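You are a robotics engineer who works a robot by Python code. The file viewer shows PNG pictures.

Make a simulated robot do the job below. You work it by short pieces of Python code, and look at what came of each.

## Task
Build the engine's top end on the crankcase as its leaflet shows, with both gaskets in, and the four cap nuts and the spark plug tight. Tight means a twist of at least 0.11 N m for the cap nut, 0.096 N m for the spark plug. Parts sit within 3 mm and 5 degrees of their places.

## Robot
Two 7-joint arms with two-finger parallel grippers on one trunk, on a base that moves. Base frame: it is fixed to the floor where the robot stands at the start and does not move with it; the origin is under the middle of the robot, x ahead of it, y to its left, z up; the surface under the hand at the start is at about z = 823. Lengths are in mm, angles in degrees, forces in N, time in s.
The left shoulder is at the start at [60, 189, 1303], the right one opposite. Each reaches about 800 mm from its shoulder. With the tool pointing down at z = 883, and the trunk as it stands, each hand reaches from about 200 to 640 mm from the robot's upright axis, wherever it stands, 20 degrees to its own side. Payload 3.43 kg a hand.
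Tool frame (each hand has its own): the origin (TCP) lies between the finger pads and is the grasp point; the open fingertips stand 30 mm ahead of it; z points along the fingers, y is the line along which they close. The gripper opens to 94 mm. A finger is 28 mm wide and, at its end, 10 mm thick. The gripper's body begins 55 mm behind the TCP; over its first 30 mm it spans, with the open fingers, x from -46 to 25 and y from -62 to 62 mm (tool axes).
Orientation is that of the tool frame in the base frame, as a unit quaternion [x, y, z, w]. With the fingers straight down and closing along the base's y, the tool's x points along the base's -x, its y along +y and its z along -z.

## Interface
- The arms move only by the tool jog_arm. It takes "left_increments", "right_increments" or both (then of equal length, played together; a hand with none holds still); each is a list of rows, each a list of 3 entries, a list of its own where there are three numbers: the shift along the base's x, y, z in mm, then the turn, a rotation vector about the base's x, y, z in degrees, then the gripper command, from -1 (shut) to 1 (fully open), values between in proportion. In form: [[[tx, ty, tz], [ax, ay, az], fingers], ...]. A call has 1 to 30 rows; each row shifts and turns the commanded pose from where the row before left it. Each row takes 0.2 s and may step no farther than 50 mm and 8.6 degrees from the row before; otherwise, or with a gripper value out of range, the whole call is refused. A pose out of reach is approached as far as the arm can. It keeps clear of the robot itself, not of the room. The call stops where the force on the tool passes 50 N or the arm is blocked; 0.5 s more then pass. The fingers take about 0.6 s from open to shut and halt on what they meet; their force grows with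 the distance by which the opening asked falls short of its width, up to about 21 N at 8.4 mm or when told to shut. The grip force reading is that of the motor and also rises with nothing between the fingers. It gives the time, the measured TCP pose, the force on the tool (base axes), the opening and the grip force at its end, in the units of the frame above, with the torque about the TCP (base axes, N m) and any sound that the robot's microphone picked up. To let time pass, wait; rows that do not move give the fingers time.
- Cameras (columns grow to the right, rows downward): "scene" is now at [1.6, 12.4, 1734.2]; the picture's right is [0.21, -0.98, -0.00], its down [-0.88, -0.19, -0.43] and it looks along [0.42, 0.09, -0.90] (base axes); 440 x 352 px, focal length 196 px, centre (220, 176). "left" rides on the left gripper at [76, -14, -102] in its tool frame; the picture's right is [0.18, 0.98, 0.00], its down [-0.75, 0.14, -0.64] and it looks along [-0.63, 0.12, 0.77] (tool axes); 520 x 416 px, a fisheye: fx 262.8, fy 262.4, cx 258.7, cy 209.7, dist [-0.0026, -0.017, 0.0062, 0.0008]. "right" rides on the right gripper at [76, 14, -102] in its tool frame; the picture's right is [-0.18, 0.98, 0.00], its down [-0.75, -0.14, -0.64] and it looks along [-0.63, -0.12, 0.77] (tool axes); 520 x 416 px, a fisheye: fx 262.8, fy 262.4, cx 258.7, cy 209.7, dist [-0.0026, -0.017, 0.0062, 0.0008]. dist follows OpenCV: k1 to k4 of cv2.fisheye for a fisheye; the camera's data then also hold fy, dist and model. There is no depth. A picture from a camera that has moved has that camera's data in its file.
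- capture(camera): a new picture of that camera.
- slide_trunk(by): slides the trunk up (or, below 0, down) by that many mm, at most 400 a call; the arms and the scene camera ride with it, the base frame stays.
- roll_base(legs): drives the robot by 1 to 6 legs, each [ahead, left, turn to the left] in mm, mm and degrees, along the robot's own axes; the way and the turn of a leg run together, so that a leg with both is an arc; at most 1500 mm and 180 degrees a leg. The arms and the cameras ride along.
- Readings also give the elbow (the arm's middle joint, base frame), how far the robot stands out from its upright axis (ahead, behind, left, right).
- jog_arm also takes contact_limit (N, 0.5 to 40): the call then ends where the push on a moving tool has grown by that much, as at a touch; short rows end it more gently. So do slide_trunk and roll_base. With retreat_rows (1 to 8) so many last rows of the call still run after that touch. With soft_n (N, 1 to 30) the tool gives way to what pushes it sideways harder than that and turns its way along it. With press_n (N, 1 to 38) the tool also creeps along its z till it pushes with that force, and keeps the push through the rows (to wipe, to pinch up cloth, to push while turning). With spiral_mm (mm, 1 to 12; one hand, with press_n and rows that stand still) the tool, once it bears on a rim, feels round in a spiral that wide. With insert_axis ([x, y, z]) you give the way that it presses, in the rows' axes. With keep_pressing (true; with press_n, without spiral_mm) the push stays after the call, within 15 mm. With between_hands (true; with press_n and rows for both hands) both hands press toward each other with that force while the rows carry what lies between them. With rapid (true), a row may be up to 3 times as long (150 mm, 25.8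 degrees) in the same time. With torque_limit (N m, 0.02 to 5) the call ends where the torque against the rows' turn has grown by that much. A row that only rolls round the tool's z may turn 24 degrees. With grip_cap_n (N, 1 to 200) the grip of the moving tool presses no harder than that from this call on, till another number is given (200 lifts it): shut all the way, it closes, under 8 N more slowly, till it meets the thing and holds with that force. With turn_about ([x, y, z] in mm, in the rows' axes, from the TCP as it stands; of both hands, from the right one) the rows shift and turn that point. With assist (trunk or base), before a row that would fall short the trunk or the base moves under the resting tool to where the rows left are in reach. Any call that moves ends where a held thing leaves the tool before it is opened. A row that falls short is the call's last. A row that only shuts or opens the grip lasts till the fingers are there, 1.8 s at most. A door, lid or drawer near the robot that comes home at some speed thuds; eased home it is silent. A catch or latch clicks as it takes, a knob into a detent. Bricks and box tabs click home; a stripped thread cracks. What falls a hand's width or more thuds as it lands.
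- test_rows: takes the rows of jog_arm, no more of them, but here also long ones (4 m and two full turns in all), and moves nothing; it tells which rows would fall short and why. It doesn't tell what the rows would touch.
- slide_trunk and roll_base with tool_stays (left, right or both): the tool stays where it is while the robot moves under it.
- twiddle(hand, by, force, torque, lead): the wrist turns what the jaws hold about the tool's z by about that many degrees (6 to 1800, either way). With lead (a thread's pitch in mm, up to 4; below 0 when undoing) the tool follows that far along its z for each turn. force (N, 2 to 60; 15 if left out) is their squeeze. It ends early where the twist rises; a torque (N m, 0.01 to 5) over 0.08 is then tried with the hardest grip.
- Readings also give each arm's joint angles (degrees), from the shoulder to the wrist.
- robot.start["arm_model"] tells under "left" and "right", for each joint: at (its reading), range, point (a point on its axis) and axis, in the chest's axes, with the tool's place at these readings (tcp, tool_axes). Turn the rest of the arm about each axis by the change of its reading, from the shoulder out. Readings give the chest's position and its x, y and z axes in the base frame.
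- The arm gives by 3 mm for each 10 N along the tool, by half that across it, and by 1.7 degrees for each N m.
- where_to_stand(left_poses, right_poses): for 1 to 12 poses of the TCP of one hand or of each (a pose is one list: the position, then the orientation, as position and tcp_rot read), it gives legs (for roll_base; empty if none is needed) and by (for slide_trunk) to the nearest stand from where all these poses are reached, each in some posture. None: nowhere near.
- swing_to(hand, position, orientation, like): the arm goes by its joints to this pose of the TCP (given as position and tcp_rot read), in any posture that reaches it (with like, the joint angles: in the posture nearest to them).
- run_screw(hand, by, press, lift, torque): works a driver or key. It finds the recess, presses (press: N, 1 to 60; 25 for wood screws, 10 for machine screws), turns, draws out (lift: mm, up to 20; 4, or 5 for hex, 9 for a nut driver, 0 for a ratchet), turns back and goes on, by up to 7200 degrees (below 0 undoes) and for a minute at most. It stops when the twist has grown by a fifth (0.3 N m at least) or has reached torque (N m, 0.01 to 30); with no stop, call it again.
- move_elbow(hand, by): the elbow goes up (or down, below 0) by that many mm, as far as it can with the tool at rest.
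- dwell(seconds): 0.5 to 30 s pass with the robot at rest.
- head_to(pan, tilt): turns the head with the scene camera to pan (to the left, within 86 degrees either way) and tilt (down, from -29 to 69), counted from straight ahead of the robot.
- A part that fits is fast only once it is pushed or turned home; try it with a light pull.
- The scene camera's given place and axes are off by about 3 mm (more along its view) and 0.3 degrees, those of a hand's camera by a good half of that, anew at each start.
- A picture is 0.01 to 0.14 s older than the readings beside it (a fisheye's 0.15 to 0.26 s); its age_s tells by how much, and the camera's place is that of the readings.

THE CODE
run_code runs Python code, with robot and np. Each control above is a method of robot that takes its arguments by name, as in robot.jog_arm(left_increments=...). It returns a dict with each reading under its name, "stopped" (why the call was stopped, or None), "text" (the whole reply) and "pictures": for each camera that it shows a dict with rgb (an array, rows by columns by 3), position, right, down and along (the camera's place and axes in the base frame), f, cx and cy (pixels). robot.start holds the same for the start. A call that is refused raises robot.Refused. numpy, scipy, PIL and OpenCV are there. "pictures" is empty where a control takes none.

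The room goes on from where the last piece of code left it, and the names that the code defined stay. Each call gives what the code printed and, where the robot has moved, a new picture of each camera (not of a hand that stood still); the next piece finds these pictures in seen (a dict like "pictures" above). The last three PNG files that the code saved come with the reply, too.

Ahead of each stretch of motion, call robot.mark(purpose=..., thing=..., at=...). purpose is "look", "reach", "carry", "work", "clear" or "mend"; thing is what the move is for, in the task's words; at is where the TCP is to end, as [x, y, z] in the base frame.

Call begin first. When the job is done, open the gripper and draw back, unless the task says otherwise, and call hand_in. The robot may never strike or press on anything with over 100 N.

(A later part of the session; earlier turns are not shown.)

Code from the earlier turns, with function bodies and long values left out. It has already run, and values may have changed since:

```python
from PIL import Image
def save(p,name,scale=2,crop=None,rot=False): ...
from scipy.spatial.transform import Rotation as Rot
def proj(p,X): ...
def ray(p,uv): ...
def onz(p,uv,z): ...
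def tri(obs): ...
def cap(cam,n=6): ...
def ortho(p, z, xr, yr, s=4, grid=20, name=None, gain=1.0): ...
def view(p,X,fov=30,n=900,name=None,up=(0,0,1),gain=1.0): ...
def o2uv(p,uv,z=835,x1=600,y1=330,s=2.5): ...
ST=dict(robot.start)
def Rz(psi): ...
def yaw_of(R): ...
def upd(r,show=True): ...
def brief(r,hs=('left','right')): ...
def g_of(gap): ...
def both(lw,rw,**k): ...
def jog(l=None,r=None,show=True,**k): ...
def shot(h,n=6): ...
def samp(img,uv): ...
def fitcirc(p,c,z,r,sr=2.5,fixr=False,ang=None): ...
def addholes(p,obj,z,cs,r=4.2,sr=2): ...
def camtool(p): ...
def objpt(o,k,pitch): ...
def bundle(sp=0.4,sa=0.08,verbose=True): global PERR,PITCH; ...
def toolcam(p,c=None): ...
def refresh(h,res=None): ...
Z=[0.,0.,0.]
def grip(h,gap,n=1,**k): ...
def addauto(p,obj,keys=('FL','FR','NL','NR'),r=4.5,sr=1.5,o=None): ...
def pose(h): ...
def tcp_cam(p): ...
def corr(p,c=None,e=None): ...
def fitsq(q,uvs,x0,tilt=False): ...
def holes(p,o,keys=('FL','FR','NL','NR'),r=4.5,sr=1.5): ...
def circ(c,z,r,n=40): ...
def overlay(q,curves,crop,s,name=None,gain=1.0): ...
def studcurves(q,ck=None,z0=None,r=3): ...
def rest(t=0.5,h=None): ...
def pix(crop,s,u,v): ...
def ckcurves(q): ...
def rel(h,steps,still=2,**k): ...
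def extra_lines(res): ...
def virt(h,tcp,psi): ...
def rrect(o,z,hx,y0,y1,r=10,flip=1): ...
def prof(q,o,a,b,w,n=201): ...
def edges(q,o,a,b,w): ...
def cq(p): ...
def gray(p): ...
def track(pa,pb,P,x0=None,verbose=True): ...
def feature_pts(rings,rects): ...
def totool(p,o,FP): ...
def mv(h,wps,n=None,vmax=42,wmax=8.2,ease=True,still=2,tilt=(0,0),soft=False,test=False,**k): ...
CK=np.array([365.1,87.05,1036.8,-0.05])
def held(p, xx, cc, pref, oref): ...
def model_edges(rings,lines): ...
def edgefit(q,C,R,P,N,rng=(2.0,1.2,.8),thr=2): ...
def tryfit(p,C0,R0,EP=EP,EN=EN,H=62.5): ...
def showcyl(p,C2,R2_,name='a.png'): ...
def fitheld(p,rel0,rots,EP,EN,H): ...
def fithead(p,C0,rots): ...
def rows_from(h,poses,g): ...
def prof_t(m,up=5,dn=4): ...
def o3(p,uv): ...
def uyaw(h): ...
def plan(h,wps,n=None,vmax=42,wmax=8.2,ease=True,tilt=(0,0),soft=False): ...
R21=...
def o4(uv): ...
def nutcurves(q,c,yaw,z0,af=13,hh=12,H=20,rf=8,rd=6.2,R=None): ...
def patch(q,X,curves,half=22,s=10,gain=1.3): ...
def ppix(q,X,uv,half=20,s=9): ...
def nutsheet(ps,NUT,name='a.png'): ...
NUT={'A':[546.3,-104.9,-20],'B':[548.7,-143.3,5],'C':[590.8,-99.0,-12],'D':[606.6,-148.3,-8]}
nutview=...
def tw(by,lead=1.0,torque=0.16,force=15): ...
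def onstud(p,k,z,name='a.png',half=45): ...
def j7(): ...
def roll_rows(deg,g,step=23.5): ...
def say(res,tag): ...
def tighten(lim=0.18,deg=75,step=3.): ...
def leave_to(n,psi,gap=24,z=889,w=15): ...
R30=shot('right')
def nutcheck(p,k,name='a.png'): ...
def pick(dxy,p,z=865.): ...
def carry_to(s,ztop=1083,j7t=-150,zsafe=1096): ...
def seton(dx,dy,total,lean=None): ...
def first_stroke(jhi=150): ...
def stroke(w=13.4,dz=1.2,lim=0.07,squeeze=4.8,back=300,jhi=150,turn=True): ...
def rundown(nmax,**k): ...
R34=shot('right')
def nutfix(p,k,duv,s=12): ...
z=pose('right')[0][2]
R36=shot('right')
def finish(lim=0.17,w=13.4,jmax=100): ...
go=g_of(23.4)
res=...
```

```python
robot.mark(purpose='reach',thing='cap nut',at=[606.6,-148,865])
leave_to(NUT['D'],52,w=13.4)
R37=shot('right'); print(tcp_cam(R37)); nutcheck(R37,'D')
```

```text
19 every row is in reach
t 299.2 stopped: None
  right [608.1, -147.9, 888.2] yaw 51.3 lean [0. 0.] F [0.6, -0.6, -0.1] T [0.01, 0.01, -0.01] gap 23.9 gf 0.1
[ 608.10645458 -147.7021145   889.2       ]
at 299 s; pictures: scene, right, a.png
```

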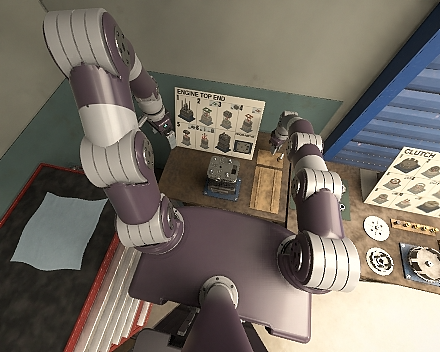

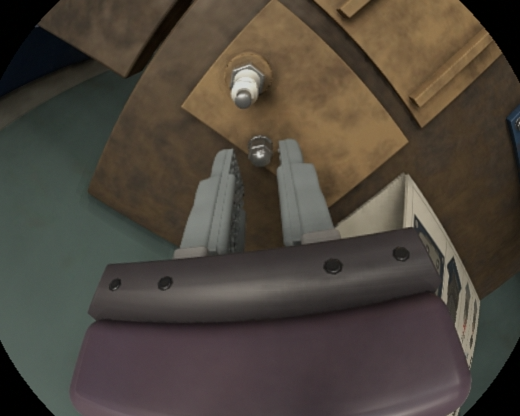

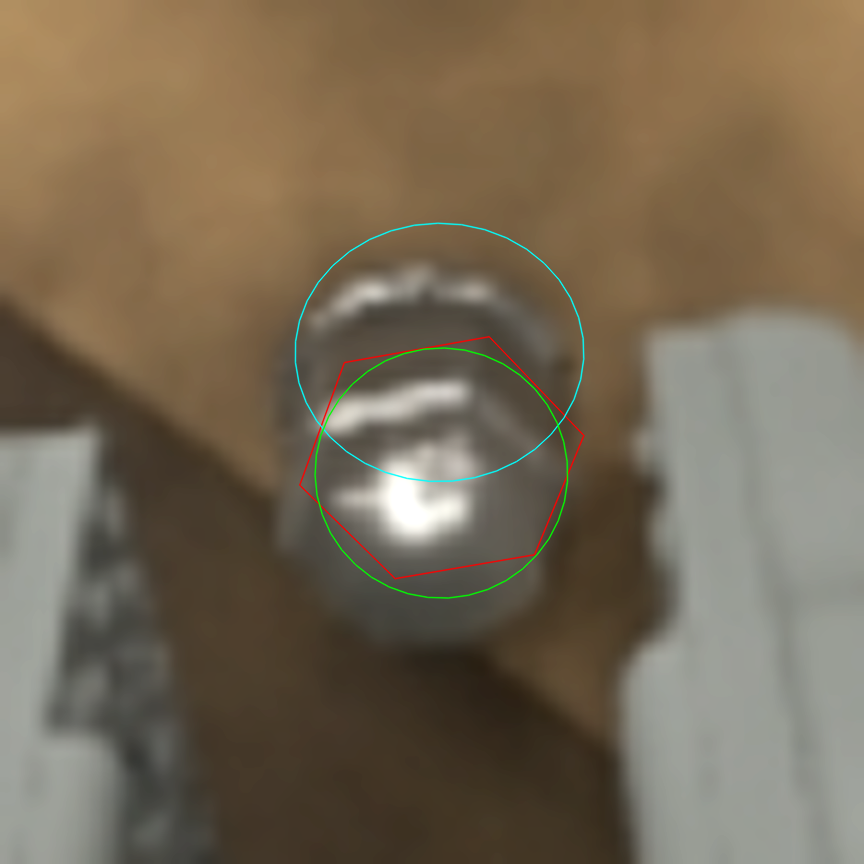

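```python
d=nutfix(R37,'D',(-16,49))
gap=pick(d,R37)
if 12<gap<16.2:
    s=objpt(CK,'FL',PITCH); robot.mark(purpose='carry',thing='cap nut',at=[float(s[0]),float(s[1]),1068])
    carry_to(s+[.3,.6,0],ztop=1086,zsafe=1102)
    R38=shot('right'); print(tcp_cam(R38)); nutview(R38,half=90); print(fitcirc(corr(R38),CK+[0,1,0,0],1026.5,5.3,2)[0].round(2))
    q=corr(R38); Image.fromarray(np.hstack([patch(q,objpt(CK,k,PITCH)-[0,0,5],studcurves(q,z0=1026.5)+nutcurves(q,objpt(CK,k,PITCH),0,1026.5,hh=13,H=21,rd=6.5)[1:]*(k!='FL'),18,12,1.4) for k in('FL','FR')])).save('b.png')
```

```text
[ 609.35 -147.03  842.  ] [1.25 0.68]
t 300.6 stopped: None
  right [607.5, -149.2, 864.8] yaw 51.3 lean [0. 0.] F [0.0, -0.3, -0.2] T [0.02, -0.01, 0.0] gap 23.9 gf 0.0
   cam-tcp [ 606.31 -148.4   865.8 ] meanF None
t 301.5 stopped: None
  right [607.4, -149.1, 864.5] yaw 51.3 lean [-0.1  -0.05] F [-0.5, 0.9, -0.1] T [0.02, 0.02, 0.02] gap 13.4 gf 21.1
t 306.9 stopped: None
  right [399.5, 121.2, 1085.4] yaw -167.3 lean [-0.2  -0.25] F [0.6, -0.6, -0.2] T [-0.01, 0.0, 0.0] gap 13.4 gf 20.6
   cam-tcp [ 397.82  121.44 1086.49] rows 27 meanF [0.07, -0.34, -0.3]
[-42.5, 40.4, 16.0, 82.7, -0.1, 41.0, -150.1]
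[ 398.66212357  121.32015464 1085.94399944]
[365.53  83.59  -0.  ]
at 307 s; pictures: scene, right, a.png, b.png
```

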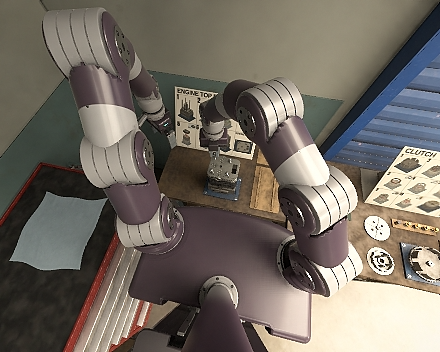

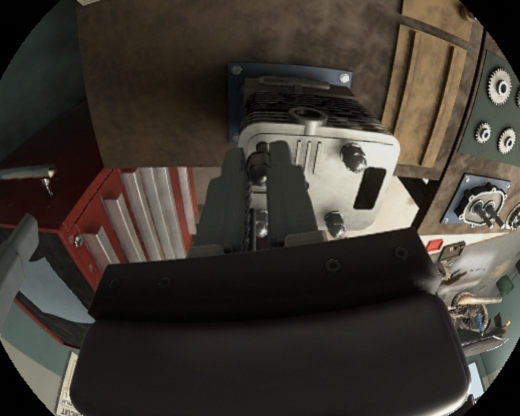

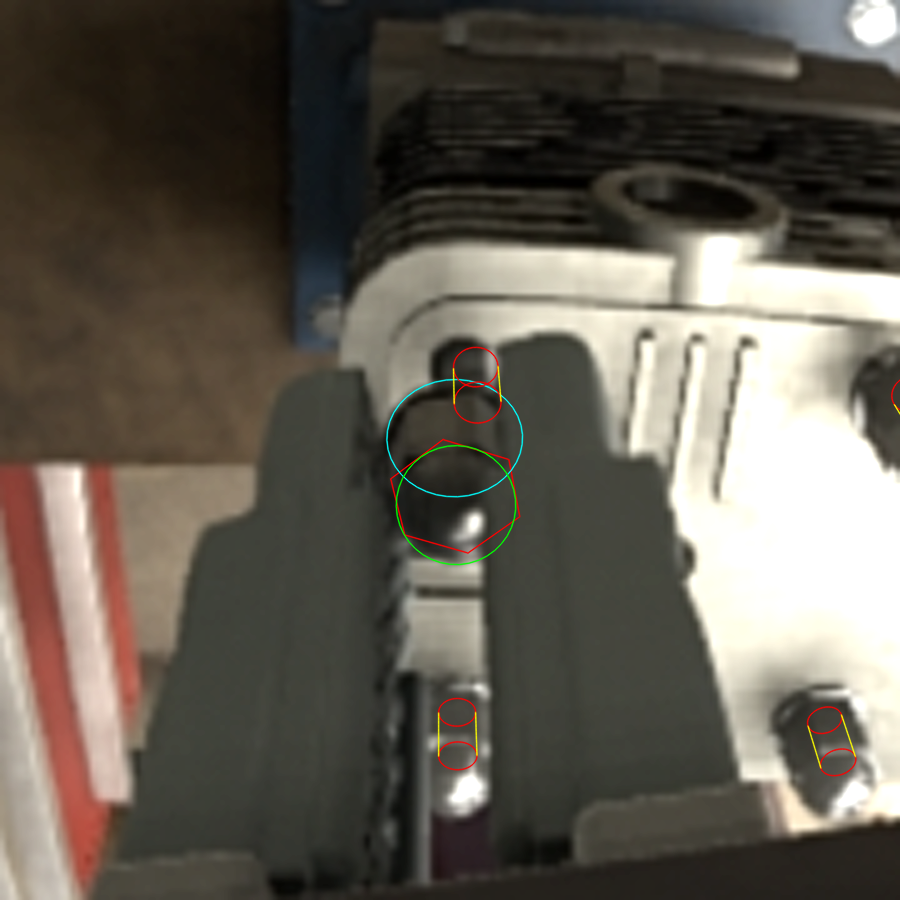

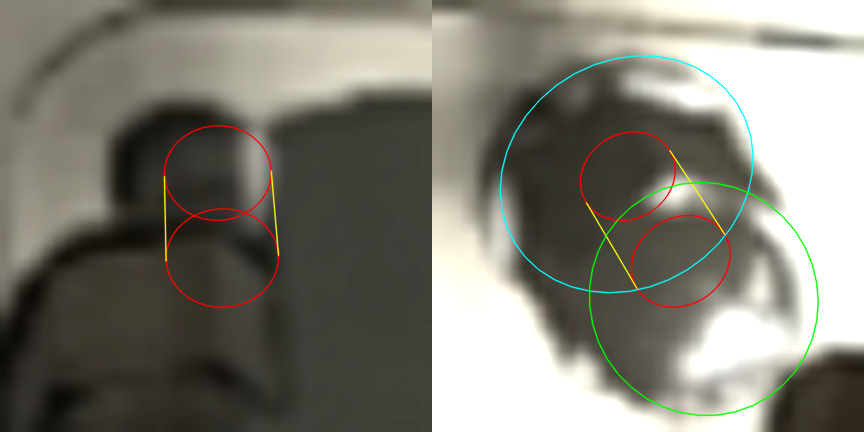

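```python
res=seton(-2.4,-2.5,24)
z=pose('right')[0][2]; print(z)
if res['stopped'] and z<1070.7:
    robot.mark(purpose='work',thing='cap nut',at=[396,118,1062])
    r1=first_stroke()
    if not r1['stopped'] and pose('right')[0][2]<1069:
        s=rundown(4,dz=1.05)
R39=shot('right'); print(tcp_cam(R39)); onstud(R39,'FL',1026.5);
```

```text
set t 308.9 z [397.5, 118.6, 1068.1] J7 -150.8 F [2.0, 1.4, -0.3] Tz 0.01 gap 13.4 21.2 | stopped in row 8 (right hand): the force on the tool changed by as much as was asked; the commanded pose now lies on the row's line, as far along as the tool got
   cam [ 397.91  117.75 1069.14]
1068.6175834503997
first 301 t 312.0 z [397.2, 121.0, 1067.3] J7 150.1 F [-0.7, 4.2, 2.6] Tz 0.01 gap 13.3 21.0 | None
back t 317.0 z [396.3, 118.1, 1065.6] J7 -149.9 F [-1.8, 2.2, 1.7] Tz 0.02 gap 13.6 12.5 | None
turn 300 t 320.0 z [396.4, 118.8, 1064.0] J7 149.8 F [-3.5, 3.7, -0.3] Tz 0.03 gap 13.6 12.4 | None
back t 324.4 z [396.3, 117.6, 1062.9] J7 -150.2 F [2.2, 0.0, 2.4] Tz -0.02 gap 13.5 13.9 | None
turn 300 t 327.4 z [396.4, 119.1, 1062.7] J7 150.0 F [-3.4, 4.8, 0.1] Tz 0.03 gap 13.5 13.6 | None
back t 332.9 z [396.6, 118.7, 1062.8] J7 -149.6 F [-1.2, 1.0, 2.8] Tz -0.02 gap 13.6 12.7 | None
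turn 300 t 335.9 z [396.4, 118.3, 1061.7] J7 150.1 F [-2.6, 2.8, 0.8] Tz 0.03 gap 13.6 12.9 | None
back t 340.3 z [396.8, 118.0, 1061.5] J7 -150.1 F [-1.1, 0.4, 0.0] Tz 0.03 gap 13.6 13.1 | None
turn 231 t 343.0 z [394.8, 119.2, 1061.9] J7 81.1 F [-1.2, 0.6, 0.1] Tz -0.04 gap 13.6 13.2 | stopped in row 12 (right hand): the torque grew by the amount asked; the commanded pose is now the measured one
[ 395.30302909  118.52525551 1061.32160309]
at 343 s; pictures: scene, right, a.png
```

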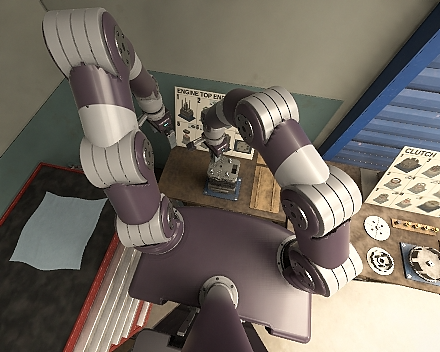

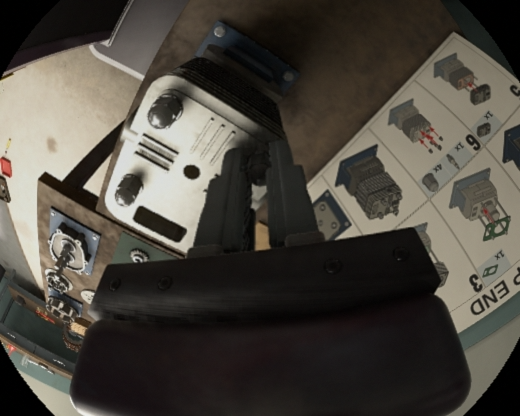

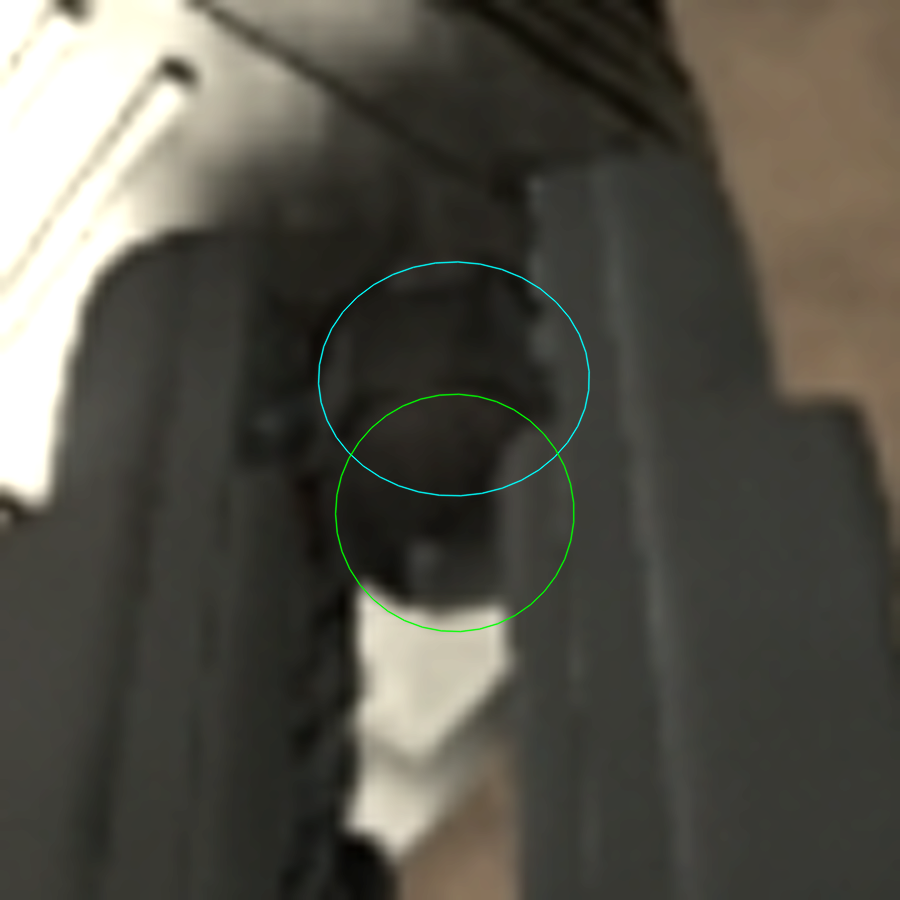

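```python
def tighten2(lim=0.17,w=13.4):
    res=jog(None,[[Z,Z,-1.]]*2,show=False,grip_cap_n=200); say(res,'grip')
    if res['right_finger_force']<19: return res
    a=j7(); n=int(min(100,163-a)/4); res=jog(None,[[Z,[0.,0.,-4.],-1.]]*n,show=False,torque_limit=lim); say(res,'tighten %.1f'%(j7()-a))
    if res['stopped']: res=jog(None,[[Z,[0.,0.,-2.],-1.]]*2+[[Z,Z,-1.]],show=False); say(res,'check')
    return res
res=tighten2()
# spark plug from earlier pictures
A=[]
for p in(R21,R30,R34,R37):
    v=view(corr(p),[572.5,-185.5,862],30,500,up=(0,0,1),gain=1.2)
    cv=[(circ([572.5,-185.5],z,r),c) for z,r,c in((830,12,(0,255,255)),(850,8,(255,0,0)),(860,8,(255,255,0)),(870,6,(0,255,0)),(880,6,(255,0,255)),(896,3,(255,0,0)))]
    A.append(overlay(v,cv,np.array([100,0,400,500]),1.2))
Image.fromarray(np.hstack(A)).save('a.png')
```

```text
grip t 343.6 z [394.8, 119.2, 1061.9] J7 81.1 F [-2.4, 0.0, -0.2] Tz 0.0 gap 13.5 12.9 | None
at 344 s; pictures: scene, a.png
```

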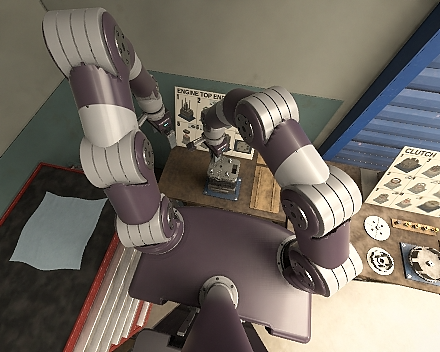

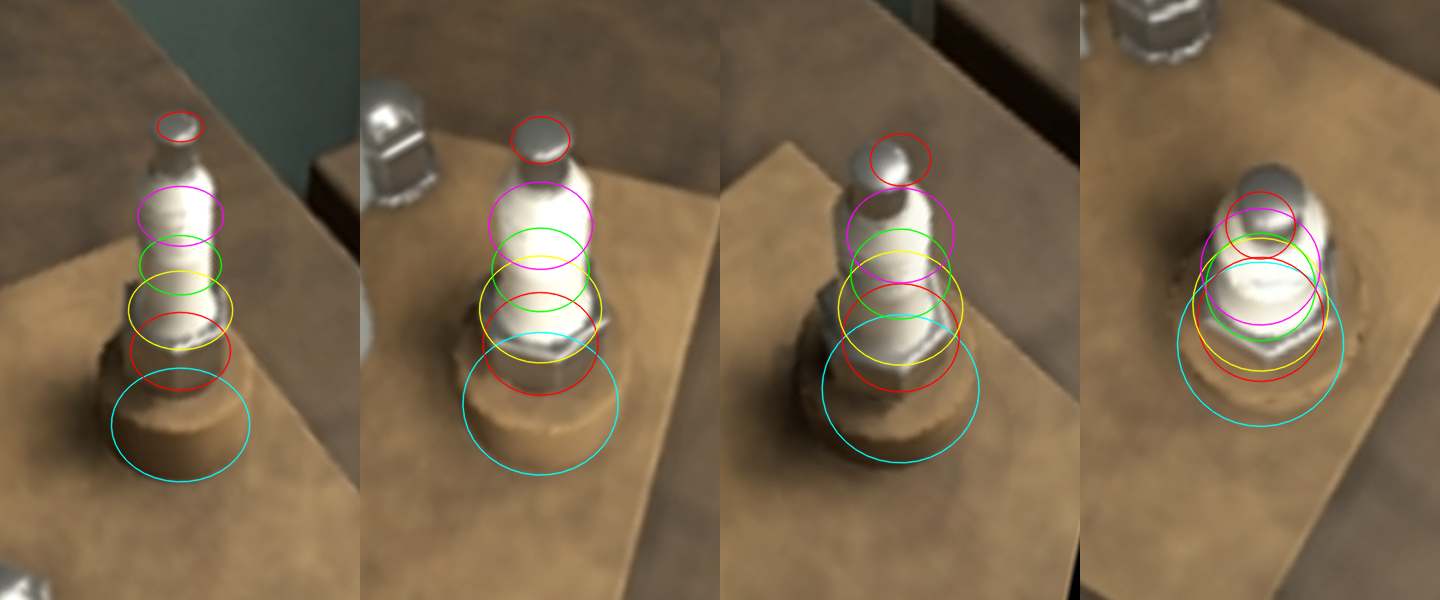

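```python
go=g_of(23.4)
res=jog(None,[[Z,Z,go]]*2+roll_rows(60,go),show=False); say(res,'back')
res=tighten2()
```

```text
back t 345.3 z [394.9, 119.3, 1062.1] J7 21.3 F [-0.4, -0.3, 0.5] Tz 0.02 gap 23.5 0.1 | None
grip t 346.1 z [394.7, 119.0, 1061.7] J7 21.4 F [-0.7, -0.3, 0.4] Tz 0.05 gap 13.3 21.0 | None
tighten 58.7 t 352.2 z [394.9, 119.2, 1061.6] J7 80.1 F [0.0, 0.8, 0.5] Tz -0.05 gap 13.3 21.2 | stopped in row 16 (right hand): the torque grew by the amount asked; the commanded pose is now the measured one
check t 352.9 z [394.8, 119.3, 1061.5] J7 83.5 F [-0.6, 1.0, 0.6] Tz 0.2 gap 13.4 21.1 | None
at 353 s; pictures: scene
```

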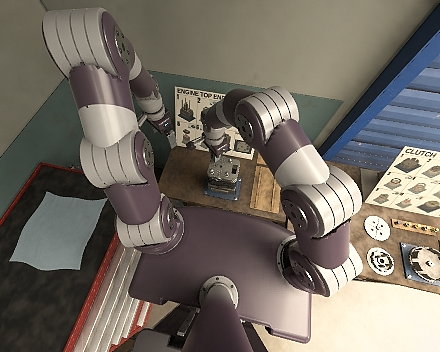

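```python
PL=np.array([573.0,-185.2])
robot.mark(purpose='reach',thing='spark plug',at=[573,-185.2,881])
leave_to([PL[0],PL[1],0],60,gap=28,z=931,w=13.4)
R40=shot('right'); print(tcp_cam(R40))
def plugcurves(c,z0=860.3,yaw=0,R=None):
    R=R or Rot.identity(); c=np.array([c[0],c[1],z0]); a=np.radians(yaw+30+60*np.arange(7)); hx=np.c_[np.cos(a),np.sin(a),0*a]*16/np.sqrt(3)
    return [(R.apply(hx)+c,(255,0,0)),(R.apply(hx-[0,0,12])+c,(255,255,0)),(R.apply(circ([0,0],35.7,3))+c,(0,255,0))]
q=corr(R40); Image.fromarray(patch(q,[PL[0],PL[1],868],plugcurves(PL)+[(circ(PL,844.5,12),(0,255,255))],45,10,1.1)).save('a.png')
L33=shot('left'); q=corr(L33); overlay(q,[c for k in('FR','NL','FL','NR') for c in nutcurves(q,objpt(CK,k,PITCH),0,1026.5,hh=13,H=21,rd=6.5)[1:]],(0,120,130,250),7,'b.png',1.0);
```

```text
22 every row is in reach
t 357.9 stopped: None
  right [573.2, -187.1, 930.3] yaw 60.0 lean [-0.04 -0.16] F [-0.4, 0.3, -0.1] T [-0.01, 0.02, 0.0] gap 27.6 gf 0.1
[ 572.57406101 -186.57987065  930.85150786]
at 358 s; pictures: scene, right, a.png, b.png
```

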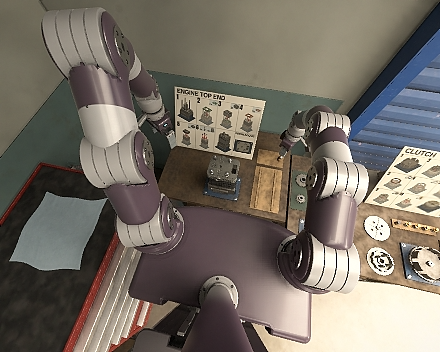

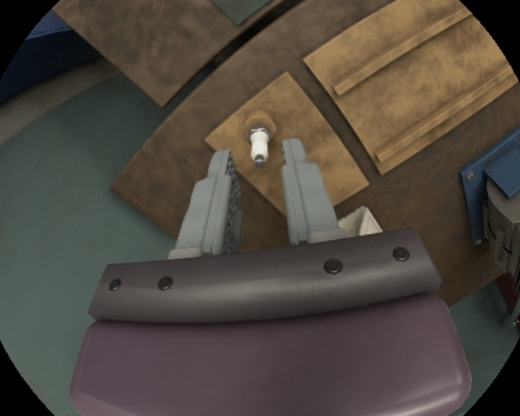

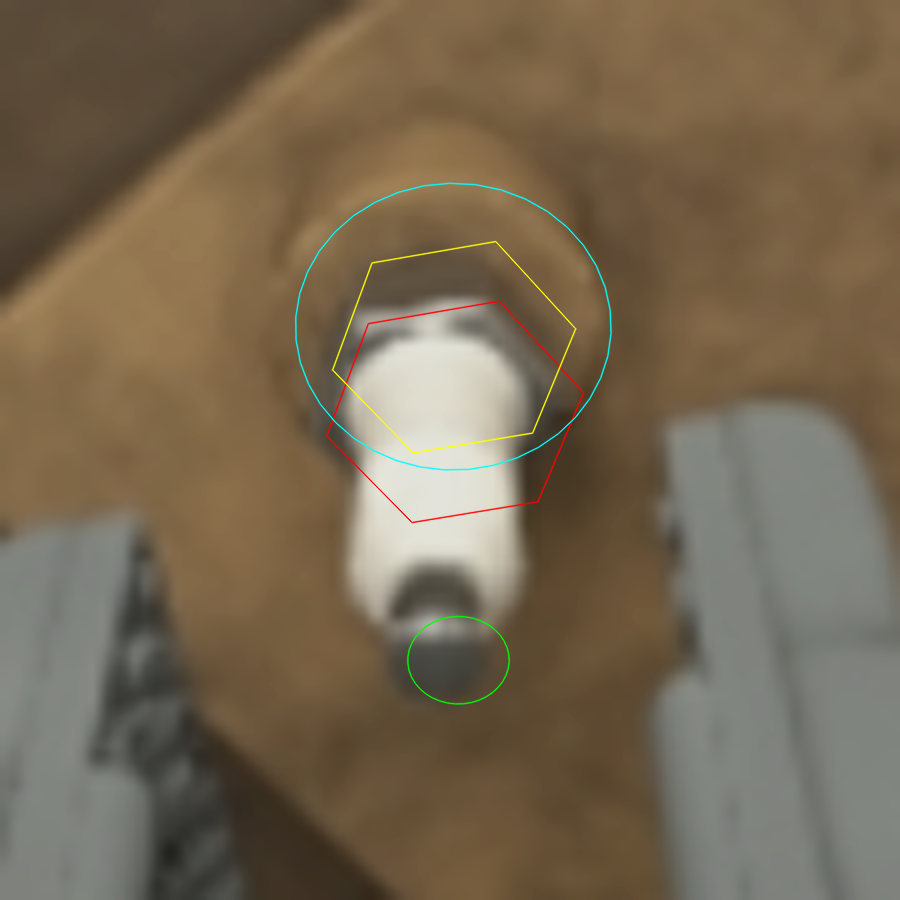

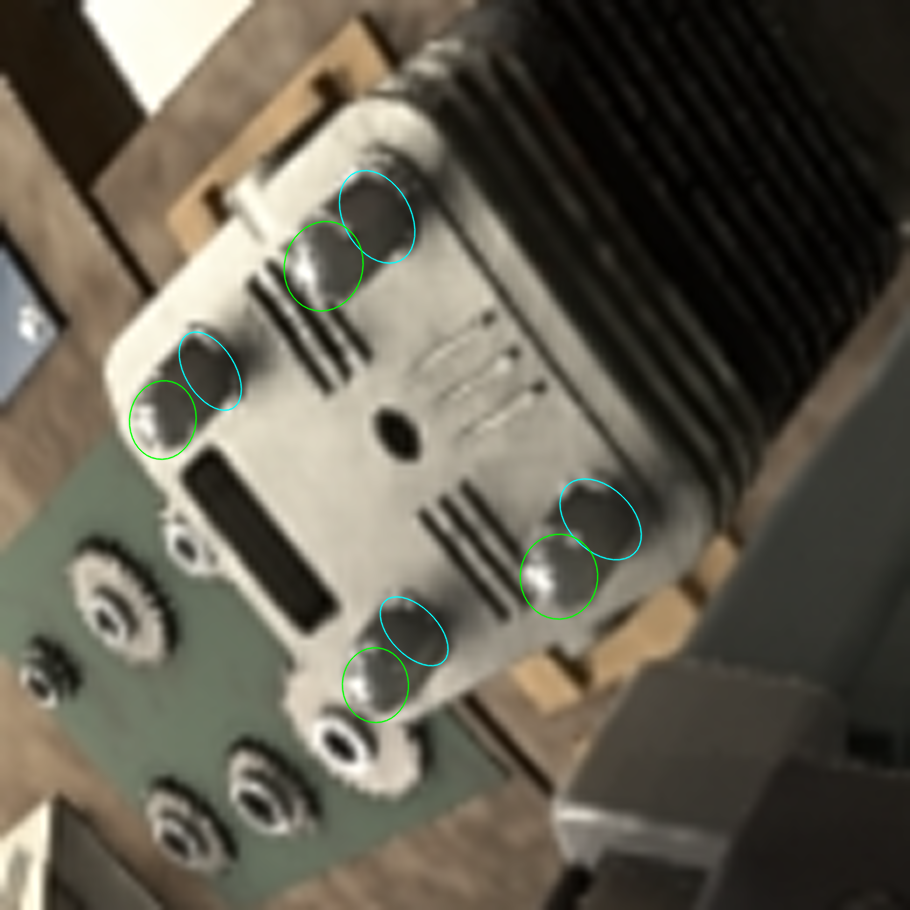

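```python
q=corr(R40); X=onz(q,proj(q,[PL[0],PL[1],860.3])+np.array([-16,-9])/10,860.3); d=X[:2]-tcp_cam(R40)[:2]; print(X,d)
dz=881-tcp_cam(R40)[2]
res=rel('right',[(d[0]*a,d[1]*a,dz*b) for a,b in zip((.6,.4,0,0,0,0),(.14,.22,.24,.2,.13,.07))],still=0)
grip('right',None,n=2); R41=shot('right'); print(tcp_cam(R41))
if 14<ST['right_finger_gap']<20:
    p=pose('right')[0]; y=uyaw('right'); s=np.array([365.1,88.1]); psi=np.degrees(np.arctan2(s[1]+189,s[0]-60))+150
    robot.mark(purpose='carry',thing='spark plug',at=[365.1,88.1,1065])
    res=rel('right',[(0,0,3),(0,0,8),(0,0,12)],still=0)
    p=pose('right')[0]
    mv('right',[(p+[0,0,30],y+5,None),([520,-130,1075],y+.4*(psi-y),None),([420,15,1118],y+.75*(psi-y),None),([372,80,1110],psi-6,None),([s[0],s[1],1093],psi,None)],vmax=40,test=True)
    R42=shot('right'); print(tcp_cam(R42)); q=corr(R42)
    c=tcp_cam(R42)+R42['R'].apply([0,0,20.7])
    Image.fromarray(patch(q,tcp_cam(R42)+R42['R'].apply([0,0,30]),plugcurves(c,c[2],yaw_of(R42['R']))+[(circ([365.1,88.1],1026.5,5.3),(0,255,255))],75,6,1.5)).save('a.png')
    L34=shot('left'); q=corr(L34); overlay(q,plugcurves(c,c[2])+[(circ([365.1,88.1],1026.5,5.3),(0,255,255))],(0,130,130,260),7,'b.png',1.2)
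```

```text
[ 573.39696505 -186.4639257   860.3       ] [0.82290404 0.11594496]
t 359.3 stopped: None
  right [575.3, -184.6, 879.5] yaw 59.8 lean [-0.04 -0.16] F [0.1, -0.5, -0.1] T [0.0, 0.0, 0.01] gap 27.6 gf 0.1
   cam-tcp [ 573.11 -184.2   881.5 ] meanF None
t 360.1 stopped: None
  right [575.5, -184.5, 879.4] yaw 59.8 lean [-0.04 -0.16] F [-0.2, 0.1, -0.7] T [0.02, -0.01, -0.03] gap 17.2 gf 21.0
[ 574.45411195 -184.29832356  880.45160809]
t 361.8 stopped: None
  right [573.6, -185.3, 901.6] yaw 59.8 lean [-0.04 -0.16] F [-0.7, 0.0, 0.3] T [0.0, -0.02, 0.0] gap 17.2 gf 21.6
   cam-tcp [ 574.91 -184.4   902.5 ] meanF None
t 366.6 stopped: None
  right [367.1, 87.4, 1093.6] yaw -167.7 lean [-0.09 -0.24] F [0.2, -0.1, 0.1] T [-0.01, -0.01, 0.01] gap 17.2 gf 21.5
   cam-tcp [ 367.1    87.18 1094.53] rows 20 meanF [0.04, 0.04, -0.54]
[ 367.10124363   87.28859668 1094.06601767]
at 367 s; pictures: scene, right, a.png, b.png
```

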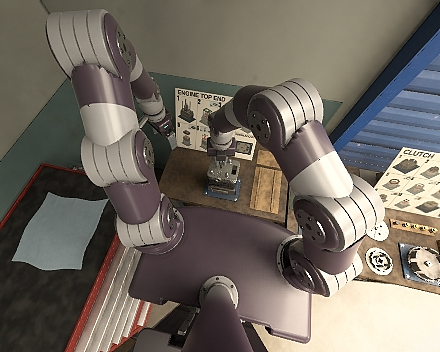

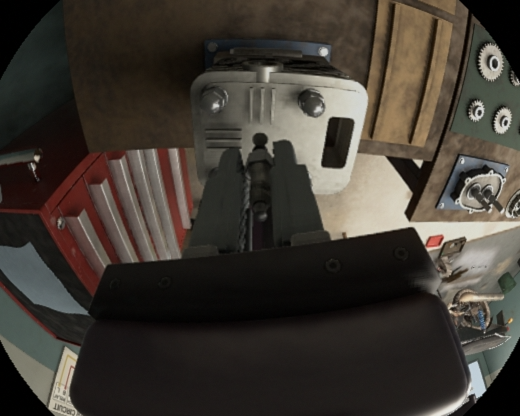

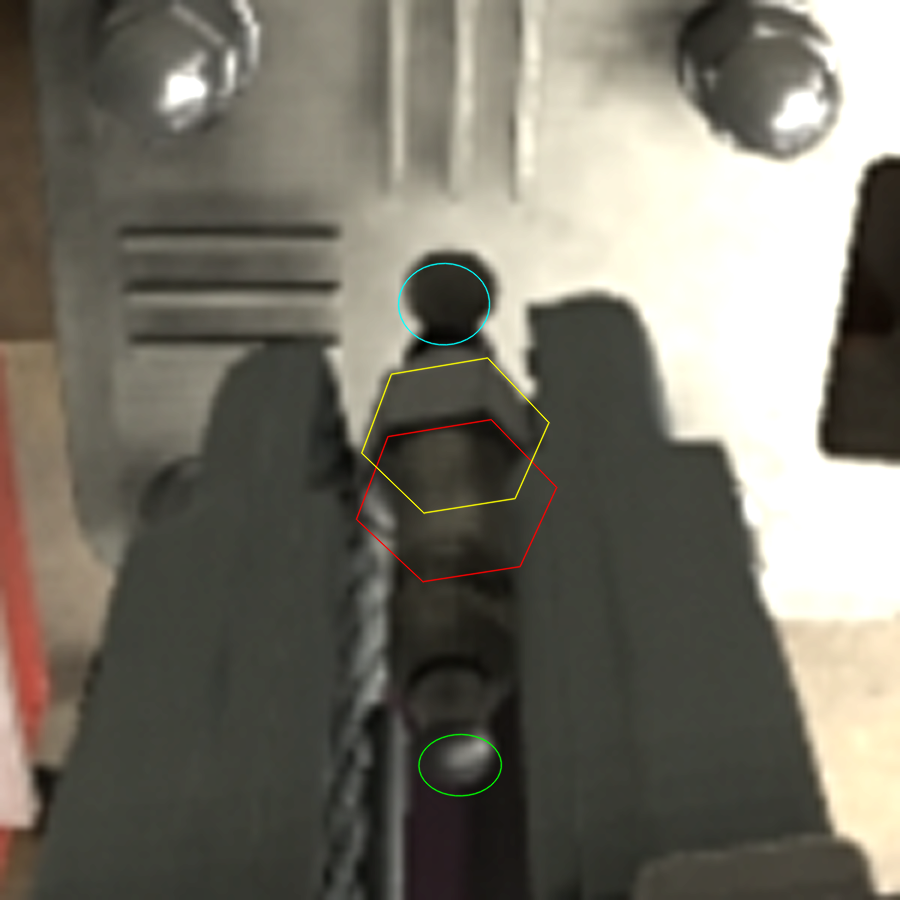

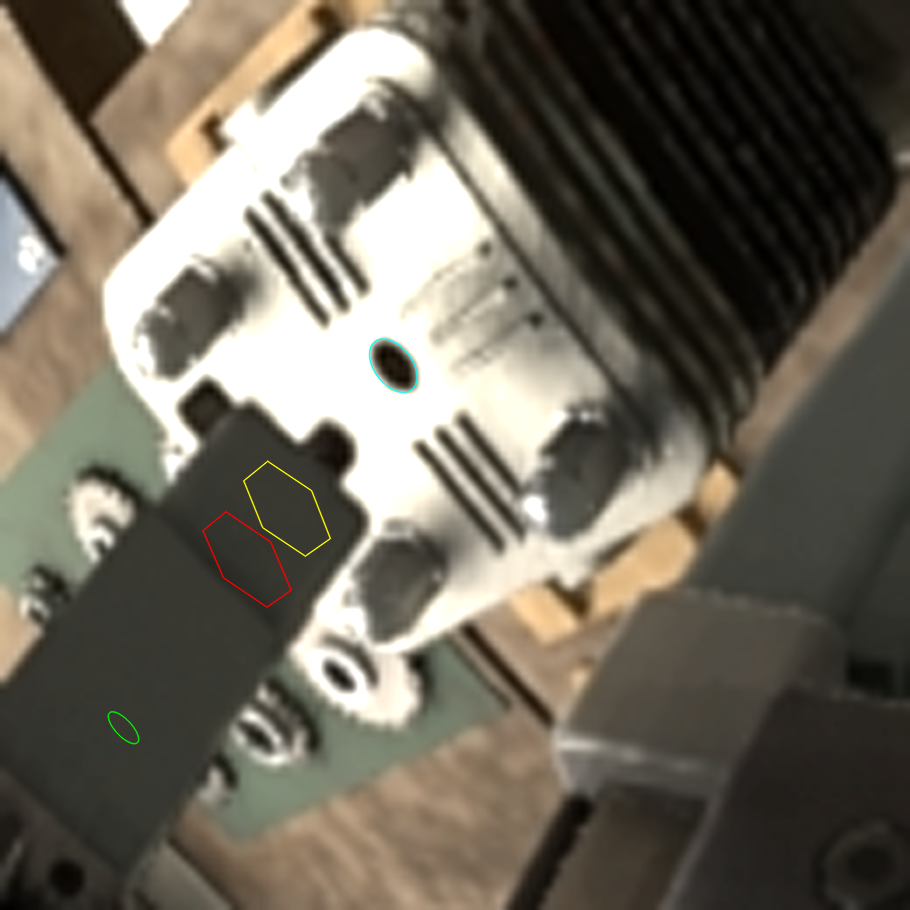

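```python
q=corr(R42); hole=fitcirc(q,[366.5,87.5],1026.5,5.3,1.5,ang=np.arange(-130,130,7.))[0]; print('hole (right cam)',hole.round(2),'tcp',tcp_cam(R42).round(2))
ql=corr(L34); hl=fitcirc(ql,[365.1,88.1],1026.5,5.0,1.5)[0]; print('hole (left cam)',hl.round(2))
ax=lambda zt,dx=0: tcp_cam(R42)+R42['R'].apply([dx,0,zt])
Image.fromarray(np.hstack([patch(q,ax(36),[(circ(ax(zt,.8),ax(zt)[2],4.8),c) for zt,c in((44,(255,0,0)),(48,(0,255,0)))]+plugcurves(ax(20.7,.8),ax(20.7)[2],yaw_of(R42['R']))[:2],25,14,2.2),
  patch(ql,ax(48),[(circ(ax(zt,.8),ax(zt)[2],4.8),c) for zt,c in((44,(255,0,0)),(48,(0,255,0)))]+[(circ(hl,1026.5,5.3),(0,255,255))],25,14,1.1)])).save('a.png')
```

```text
hole (right cam) [366.73  87.36   5.33] tcp [ 367.1    87.29 1094.07]
hole (left cam) [365.29  88.34   4.99]
at 367 s; pictures: a.png
```

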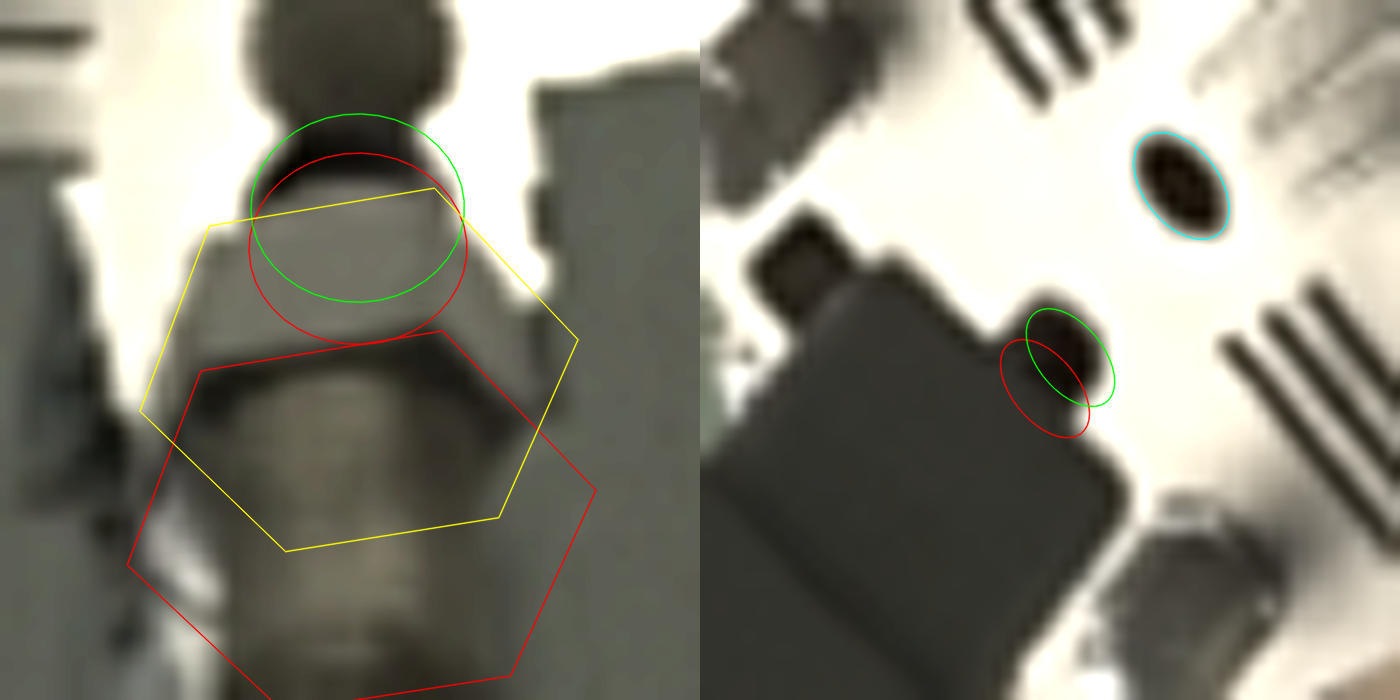

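```python
z=np.degrees(pose('right')[1].as_matrix()[:2,2]); rot=[float(-z[1]*.35),float(z[0]*.35),0.]
rows=[[[-.6,-.15,-4.],rot,-1.],[[-.6,-.15,-5.],rot,-1.],[[0,0,-5.],Z,-1.],[[0,0,-3.],Z,-1.]]+[[[0,0,-2.],Z,-1.]]*8
res=jog(None,rows,show=False,contact_limit=4); say(res,'set'); print(pose('right')[0])
rest(.5,'right'); R43=shot('right'); q=corr(R43); c=tcp_cam(R43)+R43['R'].apply([.8,0,20.7])
Image.fromarray(patch(q,tcp_cam(R43)+R43['R'].apply([0,0,30]),plugcurves(c,c[2],yaw_of(R43['R']))+[(circ([365.6,87.9],1026.5,5.3),(0,255,255))],60,7,1.8)).save('a.png')
```

```text
set t 369.6 z [365.3, 87.2, 1067.2] J7 -150.0 F [-1.0, 1.4, 0.8] Tz 0.02 gap 17.2 21.4 | stopped in row 12 (right hand): the force on the tool changed by as much as was asked; the commanded pose now lies on the row's line, as far along as the tool got
[ 365.20992314   87.30395885 1066.50837803]
t 370.1 stopped: None
  right [365.2, 87.2, 1067.2] yaw -167.8 lean [0.2  0.25] F [1.7, 1.2, -0.7] T [-0.05, -0.06, 0.02] gap 17.2 gf 21.1
   cam-tcp [ 364.92   87.31 1065.92] meanF [0.67, 0.88, -0.34]
at 370 s; pictures: scene, right, a.png
```

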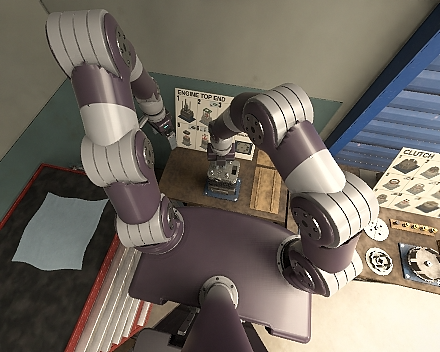

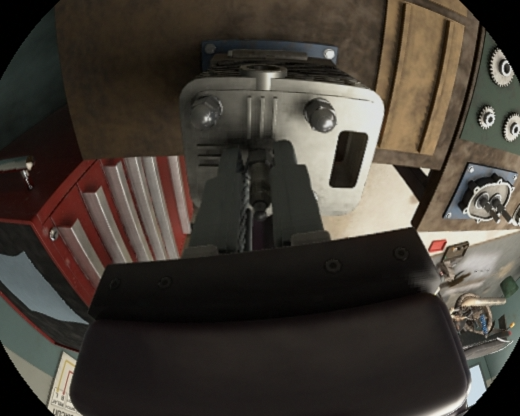

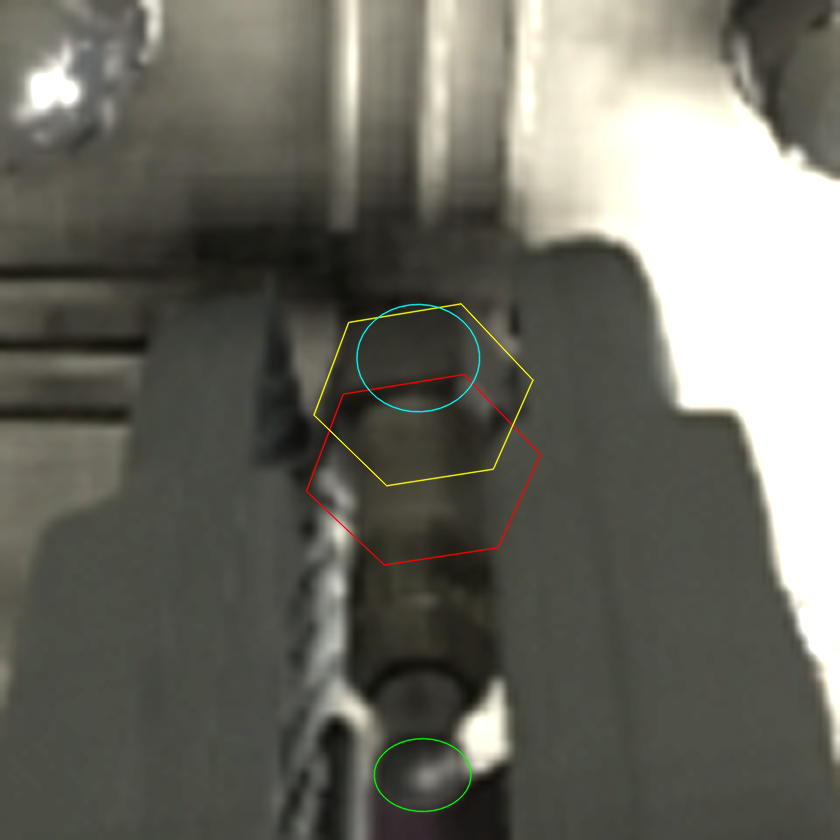

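```python
robot.mark(purpose='work',thing='spark plug',at=[365,88,1062])
r1=first_stroke(); z1=pose('right')[0][2]; print(z1)
if not r1['stopped']:
    for i in range(4):
        z=pose('right')[0][2]
        s=stroke(w=17.2,squeeze=4.0,dz=float(np.clip(z-1062,0,1.0)))
        if s: break
R44=shot('right'); q=corr(R44); c=np.array([365.1,88.1])
Image.fromarray(patch(q,tcp_cam(R44)+R44['R'].apply([0,0,25]),plugcurves(c,1039.8,yaw_of(R44['R']))+[(circ(c,1026.5,8),(0,255,255))],60,7,1.8)).save('a.png')
L35=shot('left'); q=corr(L35); overlay(q,plugcurves(c,1039.8),(0,130,130,260),7,'b.png',1.2);
```

```text
first 300 t 373.4 z [365.4, 88.0, 1065.1] J7 150.1 F [0.7, -0.7, 5.1] Tz 0.04 gap 17.2 21.3 | None
1065.6585667368167
back t 378.1 z [364.5, 88.5, 1064.2] J7 -150.8 F [-1.4, 1.1, -0.1] Tz 0.03 gap 17.5 10.5 | None
turn 302 t 381.1 z [364.2, 86.6, 1061.7] J7 150.8 F [3.1, -1.2, 0.7] Tz 0.0 gap 17.5 10.4 | None
back t 385.5 z [363.5, 88.4, 1061.9] J7 -150.2 F [-0.8, 3.8, 3.3] Tz 0.0 gap 17.5 10.7 | None
turn 301 t 388.6 z [363.0, 87.0, 1062.8] J7 151.0 F [3.0, -2.3, 0.1] Tz 0.02 gap 17.5 9.9 | None
back t 392.8 z [364.6, 87.7, 1061.5] J7 -150.2 F [2.1, 4.2, 0.4] Tz -0.01 gap 17.5 10.0 | None
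turn 301 t 395.9 z [364.6, 86.9, 1061.7] J7 150.8 F [2.5, -2.0, 0.6] Tz 0.01 gap 17.5 10.1 | None
back t 400.2 z [364.0, 88.0, 1061.1] J7 -149.2 F [-0.9, 0.8, 0.1] Tz 0.0 gap 17.5 10.0 | None
turn 224 t 402.9 z [366.1, 87.1, 1060.1] J7 74.3 F [-1.8, 0.7, -0.3] Tz -0.08 gap 17.4 10.4 | stopped in row 12 (right hand): the torque grew by the amount asked; the commanded pose is now the measured one
at 403 s; pictures: scene, right, a.png, b.png
```

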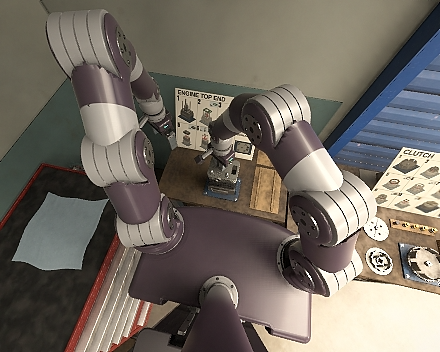

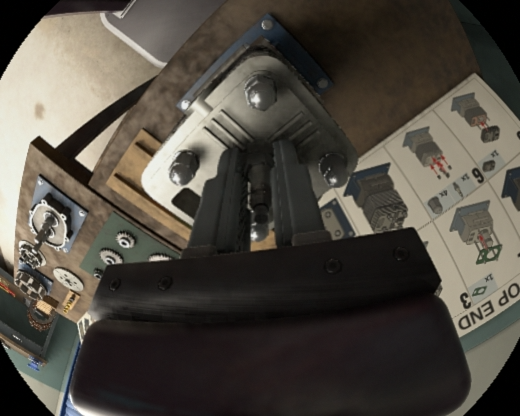

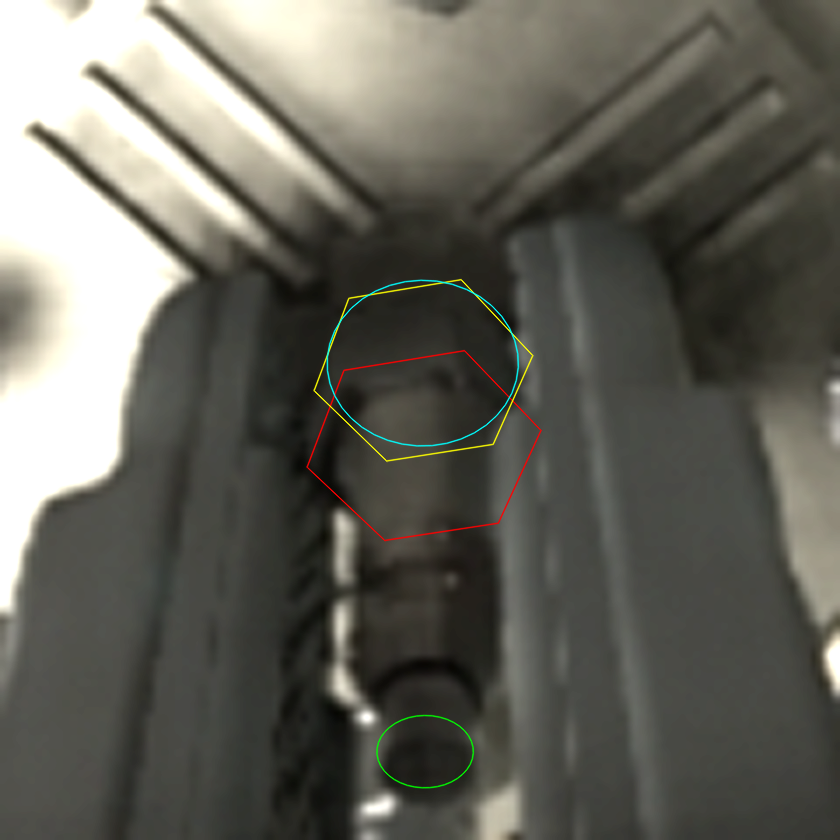

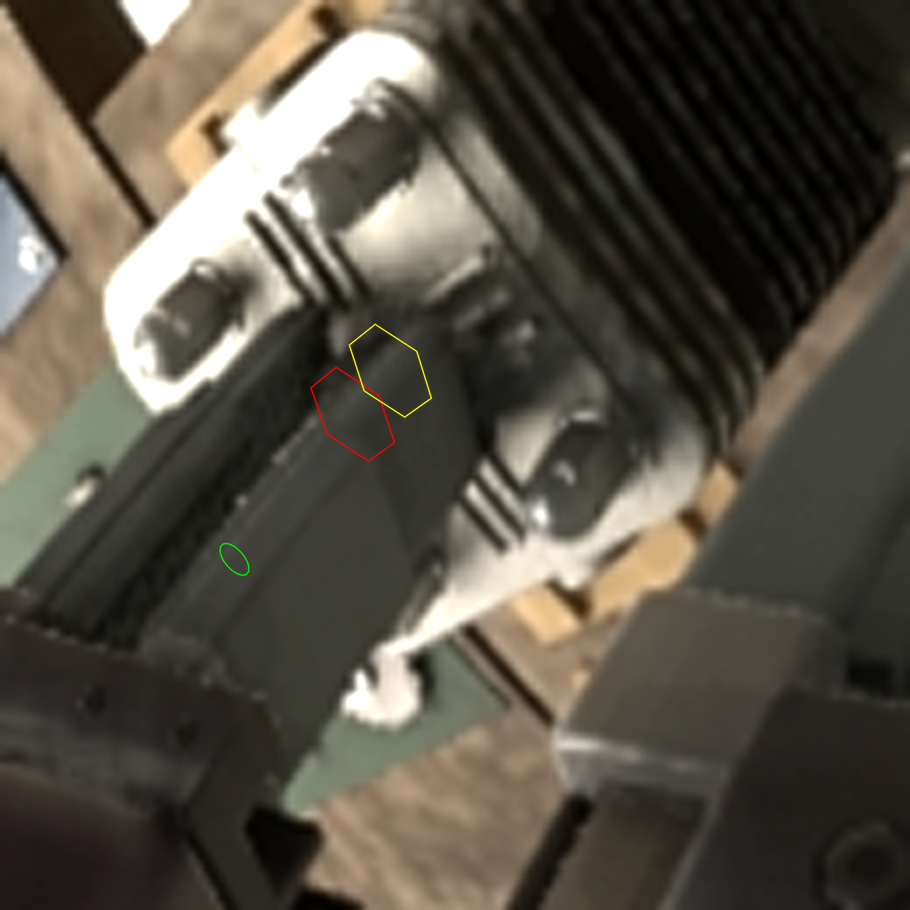

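```python
res=tighten2(0.16)
```

```text
grip t 403.4 z [366.0, 87.1, 1060.1] J7 74.4 F [1.6, 0.5, 0.7] Tz -0.04 gap 17.3 21.2 | None
tighten 38.5 t 406.9 z [365.9, 86.8, 1060.0] J7 112.9 F [-0.5, 0.5, 0.5] Tz -0.16 gap 14.8 21.3 | stopped in row 11 (right hand): the torque grew by the amount asked; the commanded pose is now the measured one
check t 407.5 z [365.9, 86.8, 1060.0] J7 116.0 F [-2.0, 0.3, 0.2] Tz 0.2 gap 14.8 21.0 | None
at 408 s; pictures: scene, right
```

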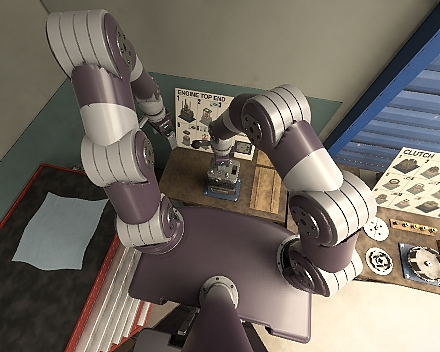

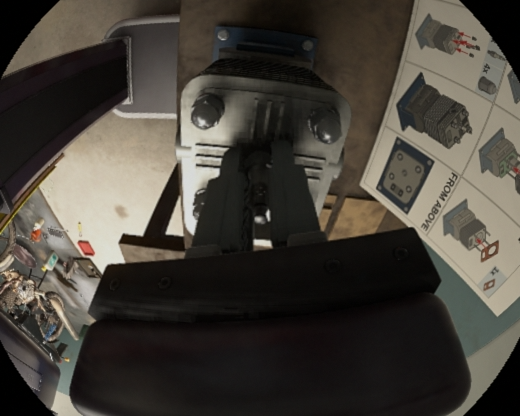

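```python
for i in range(2):
    r_=rest(.5); say(r_,'rest'); print(r_['right_ft_torque'],r_['right_mean force'])
```

```text
rest t 408.0 z [365.9, 86.8, 1060.0] J7 116.0 F [-0.9, 0.1, -0.2] Tz 0.16 gap 14.8 20.8 | None
[0.02, -0.01, 0.16] [-1.44, 0.85, 0.02]
rest t 408.5 z [365.9, 86.8, 1060.0] J7 116.1 F [-0.6, 1.5, 0.3] Tz 0.13 gap 14.8 21.4 | None
[0.03, -0.01, 0.13] [-1.59, 0.45, -0.21]
at 409 s; pictures: scene
```

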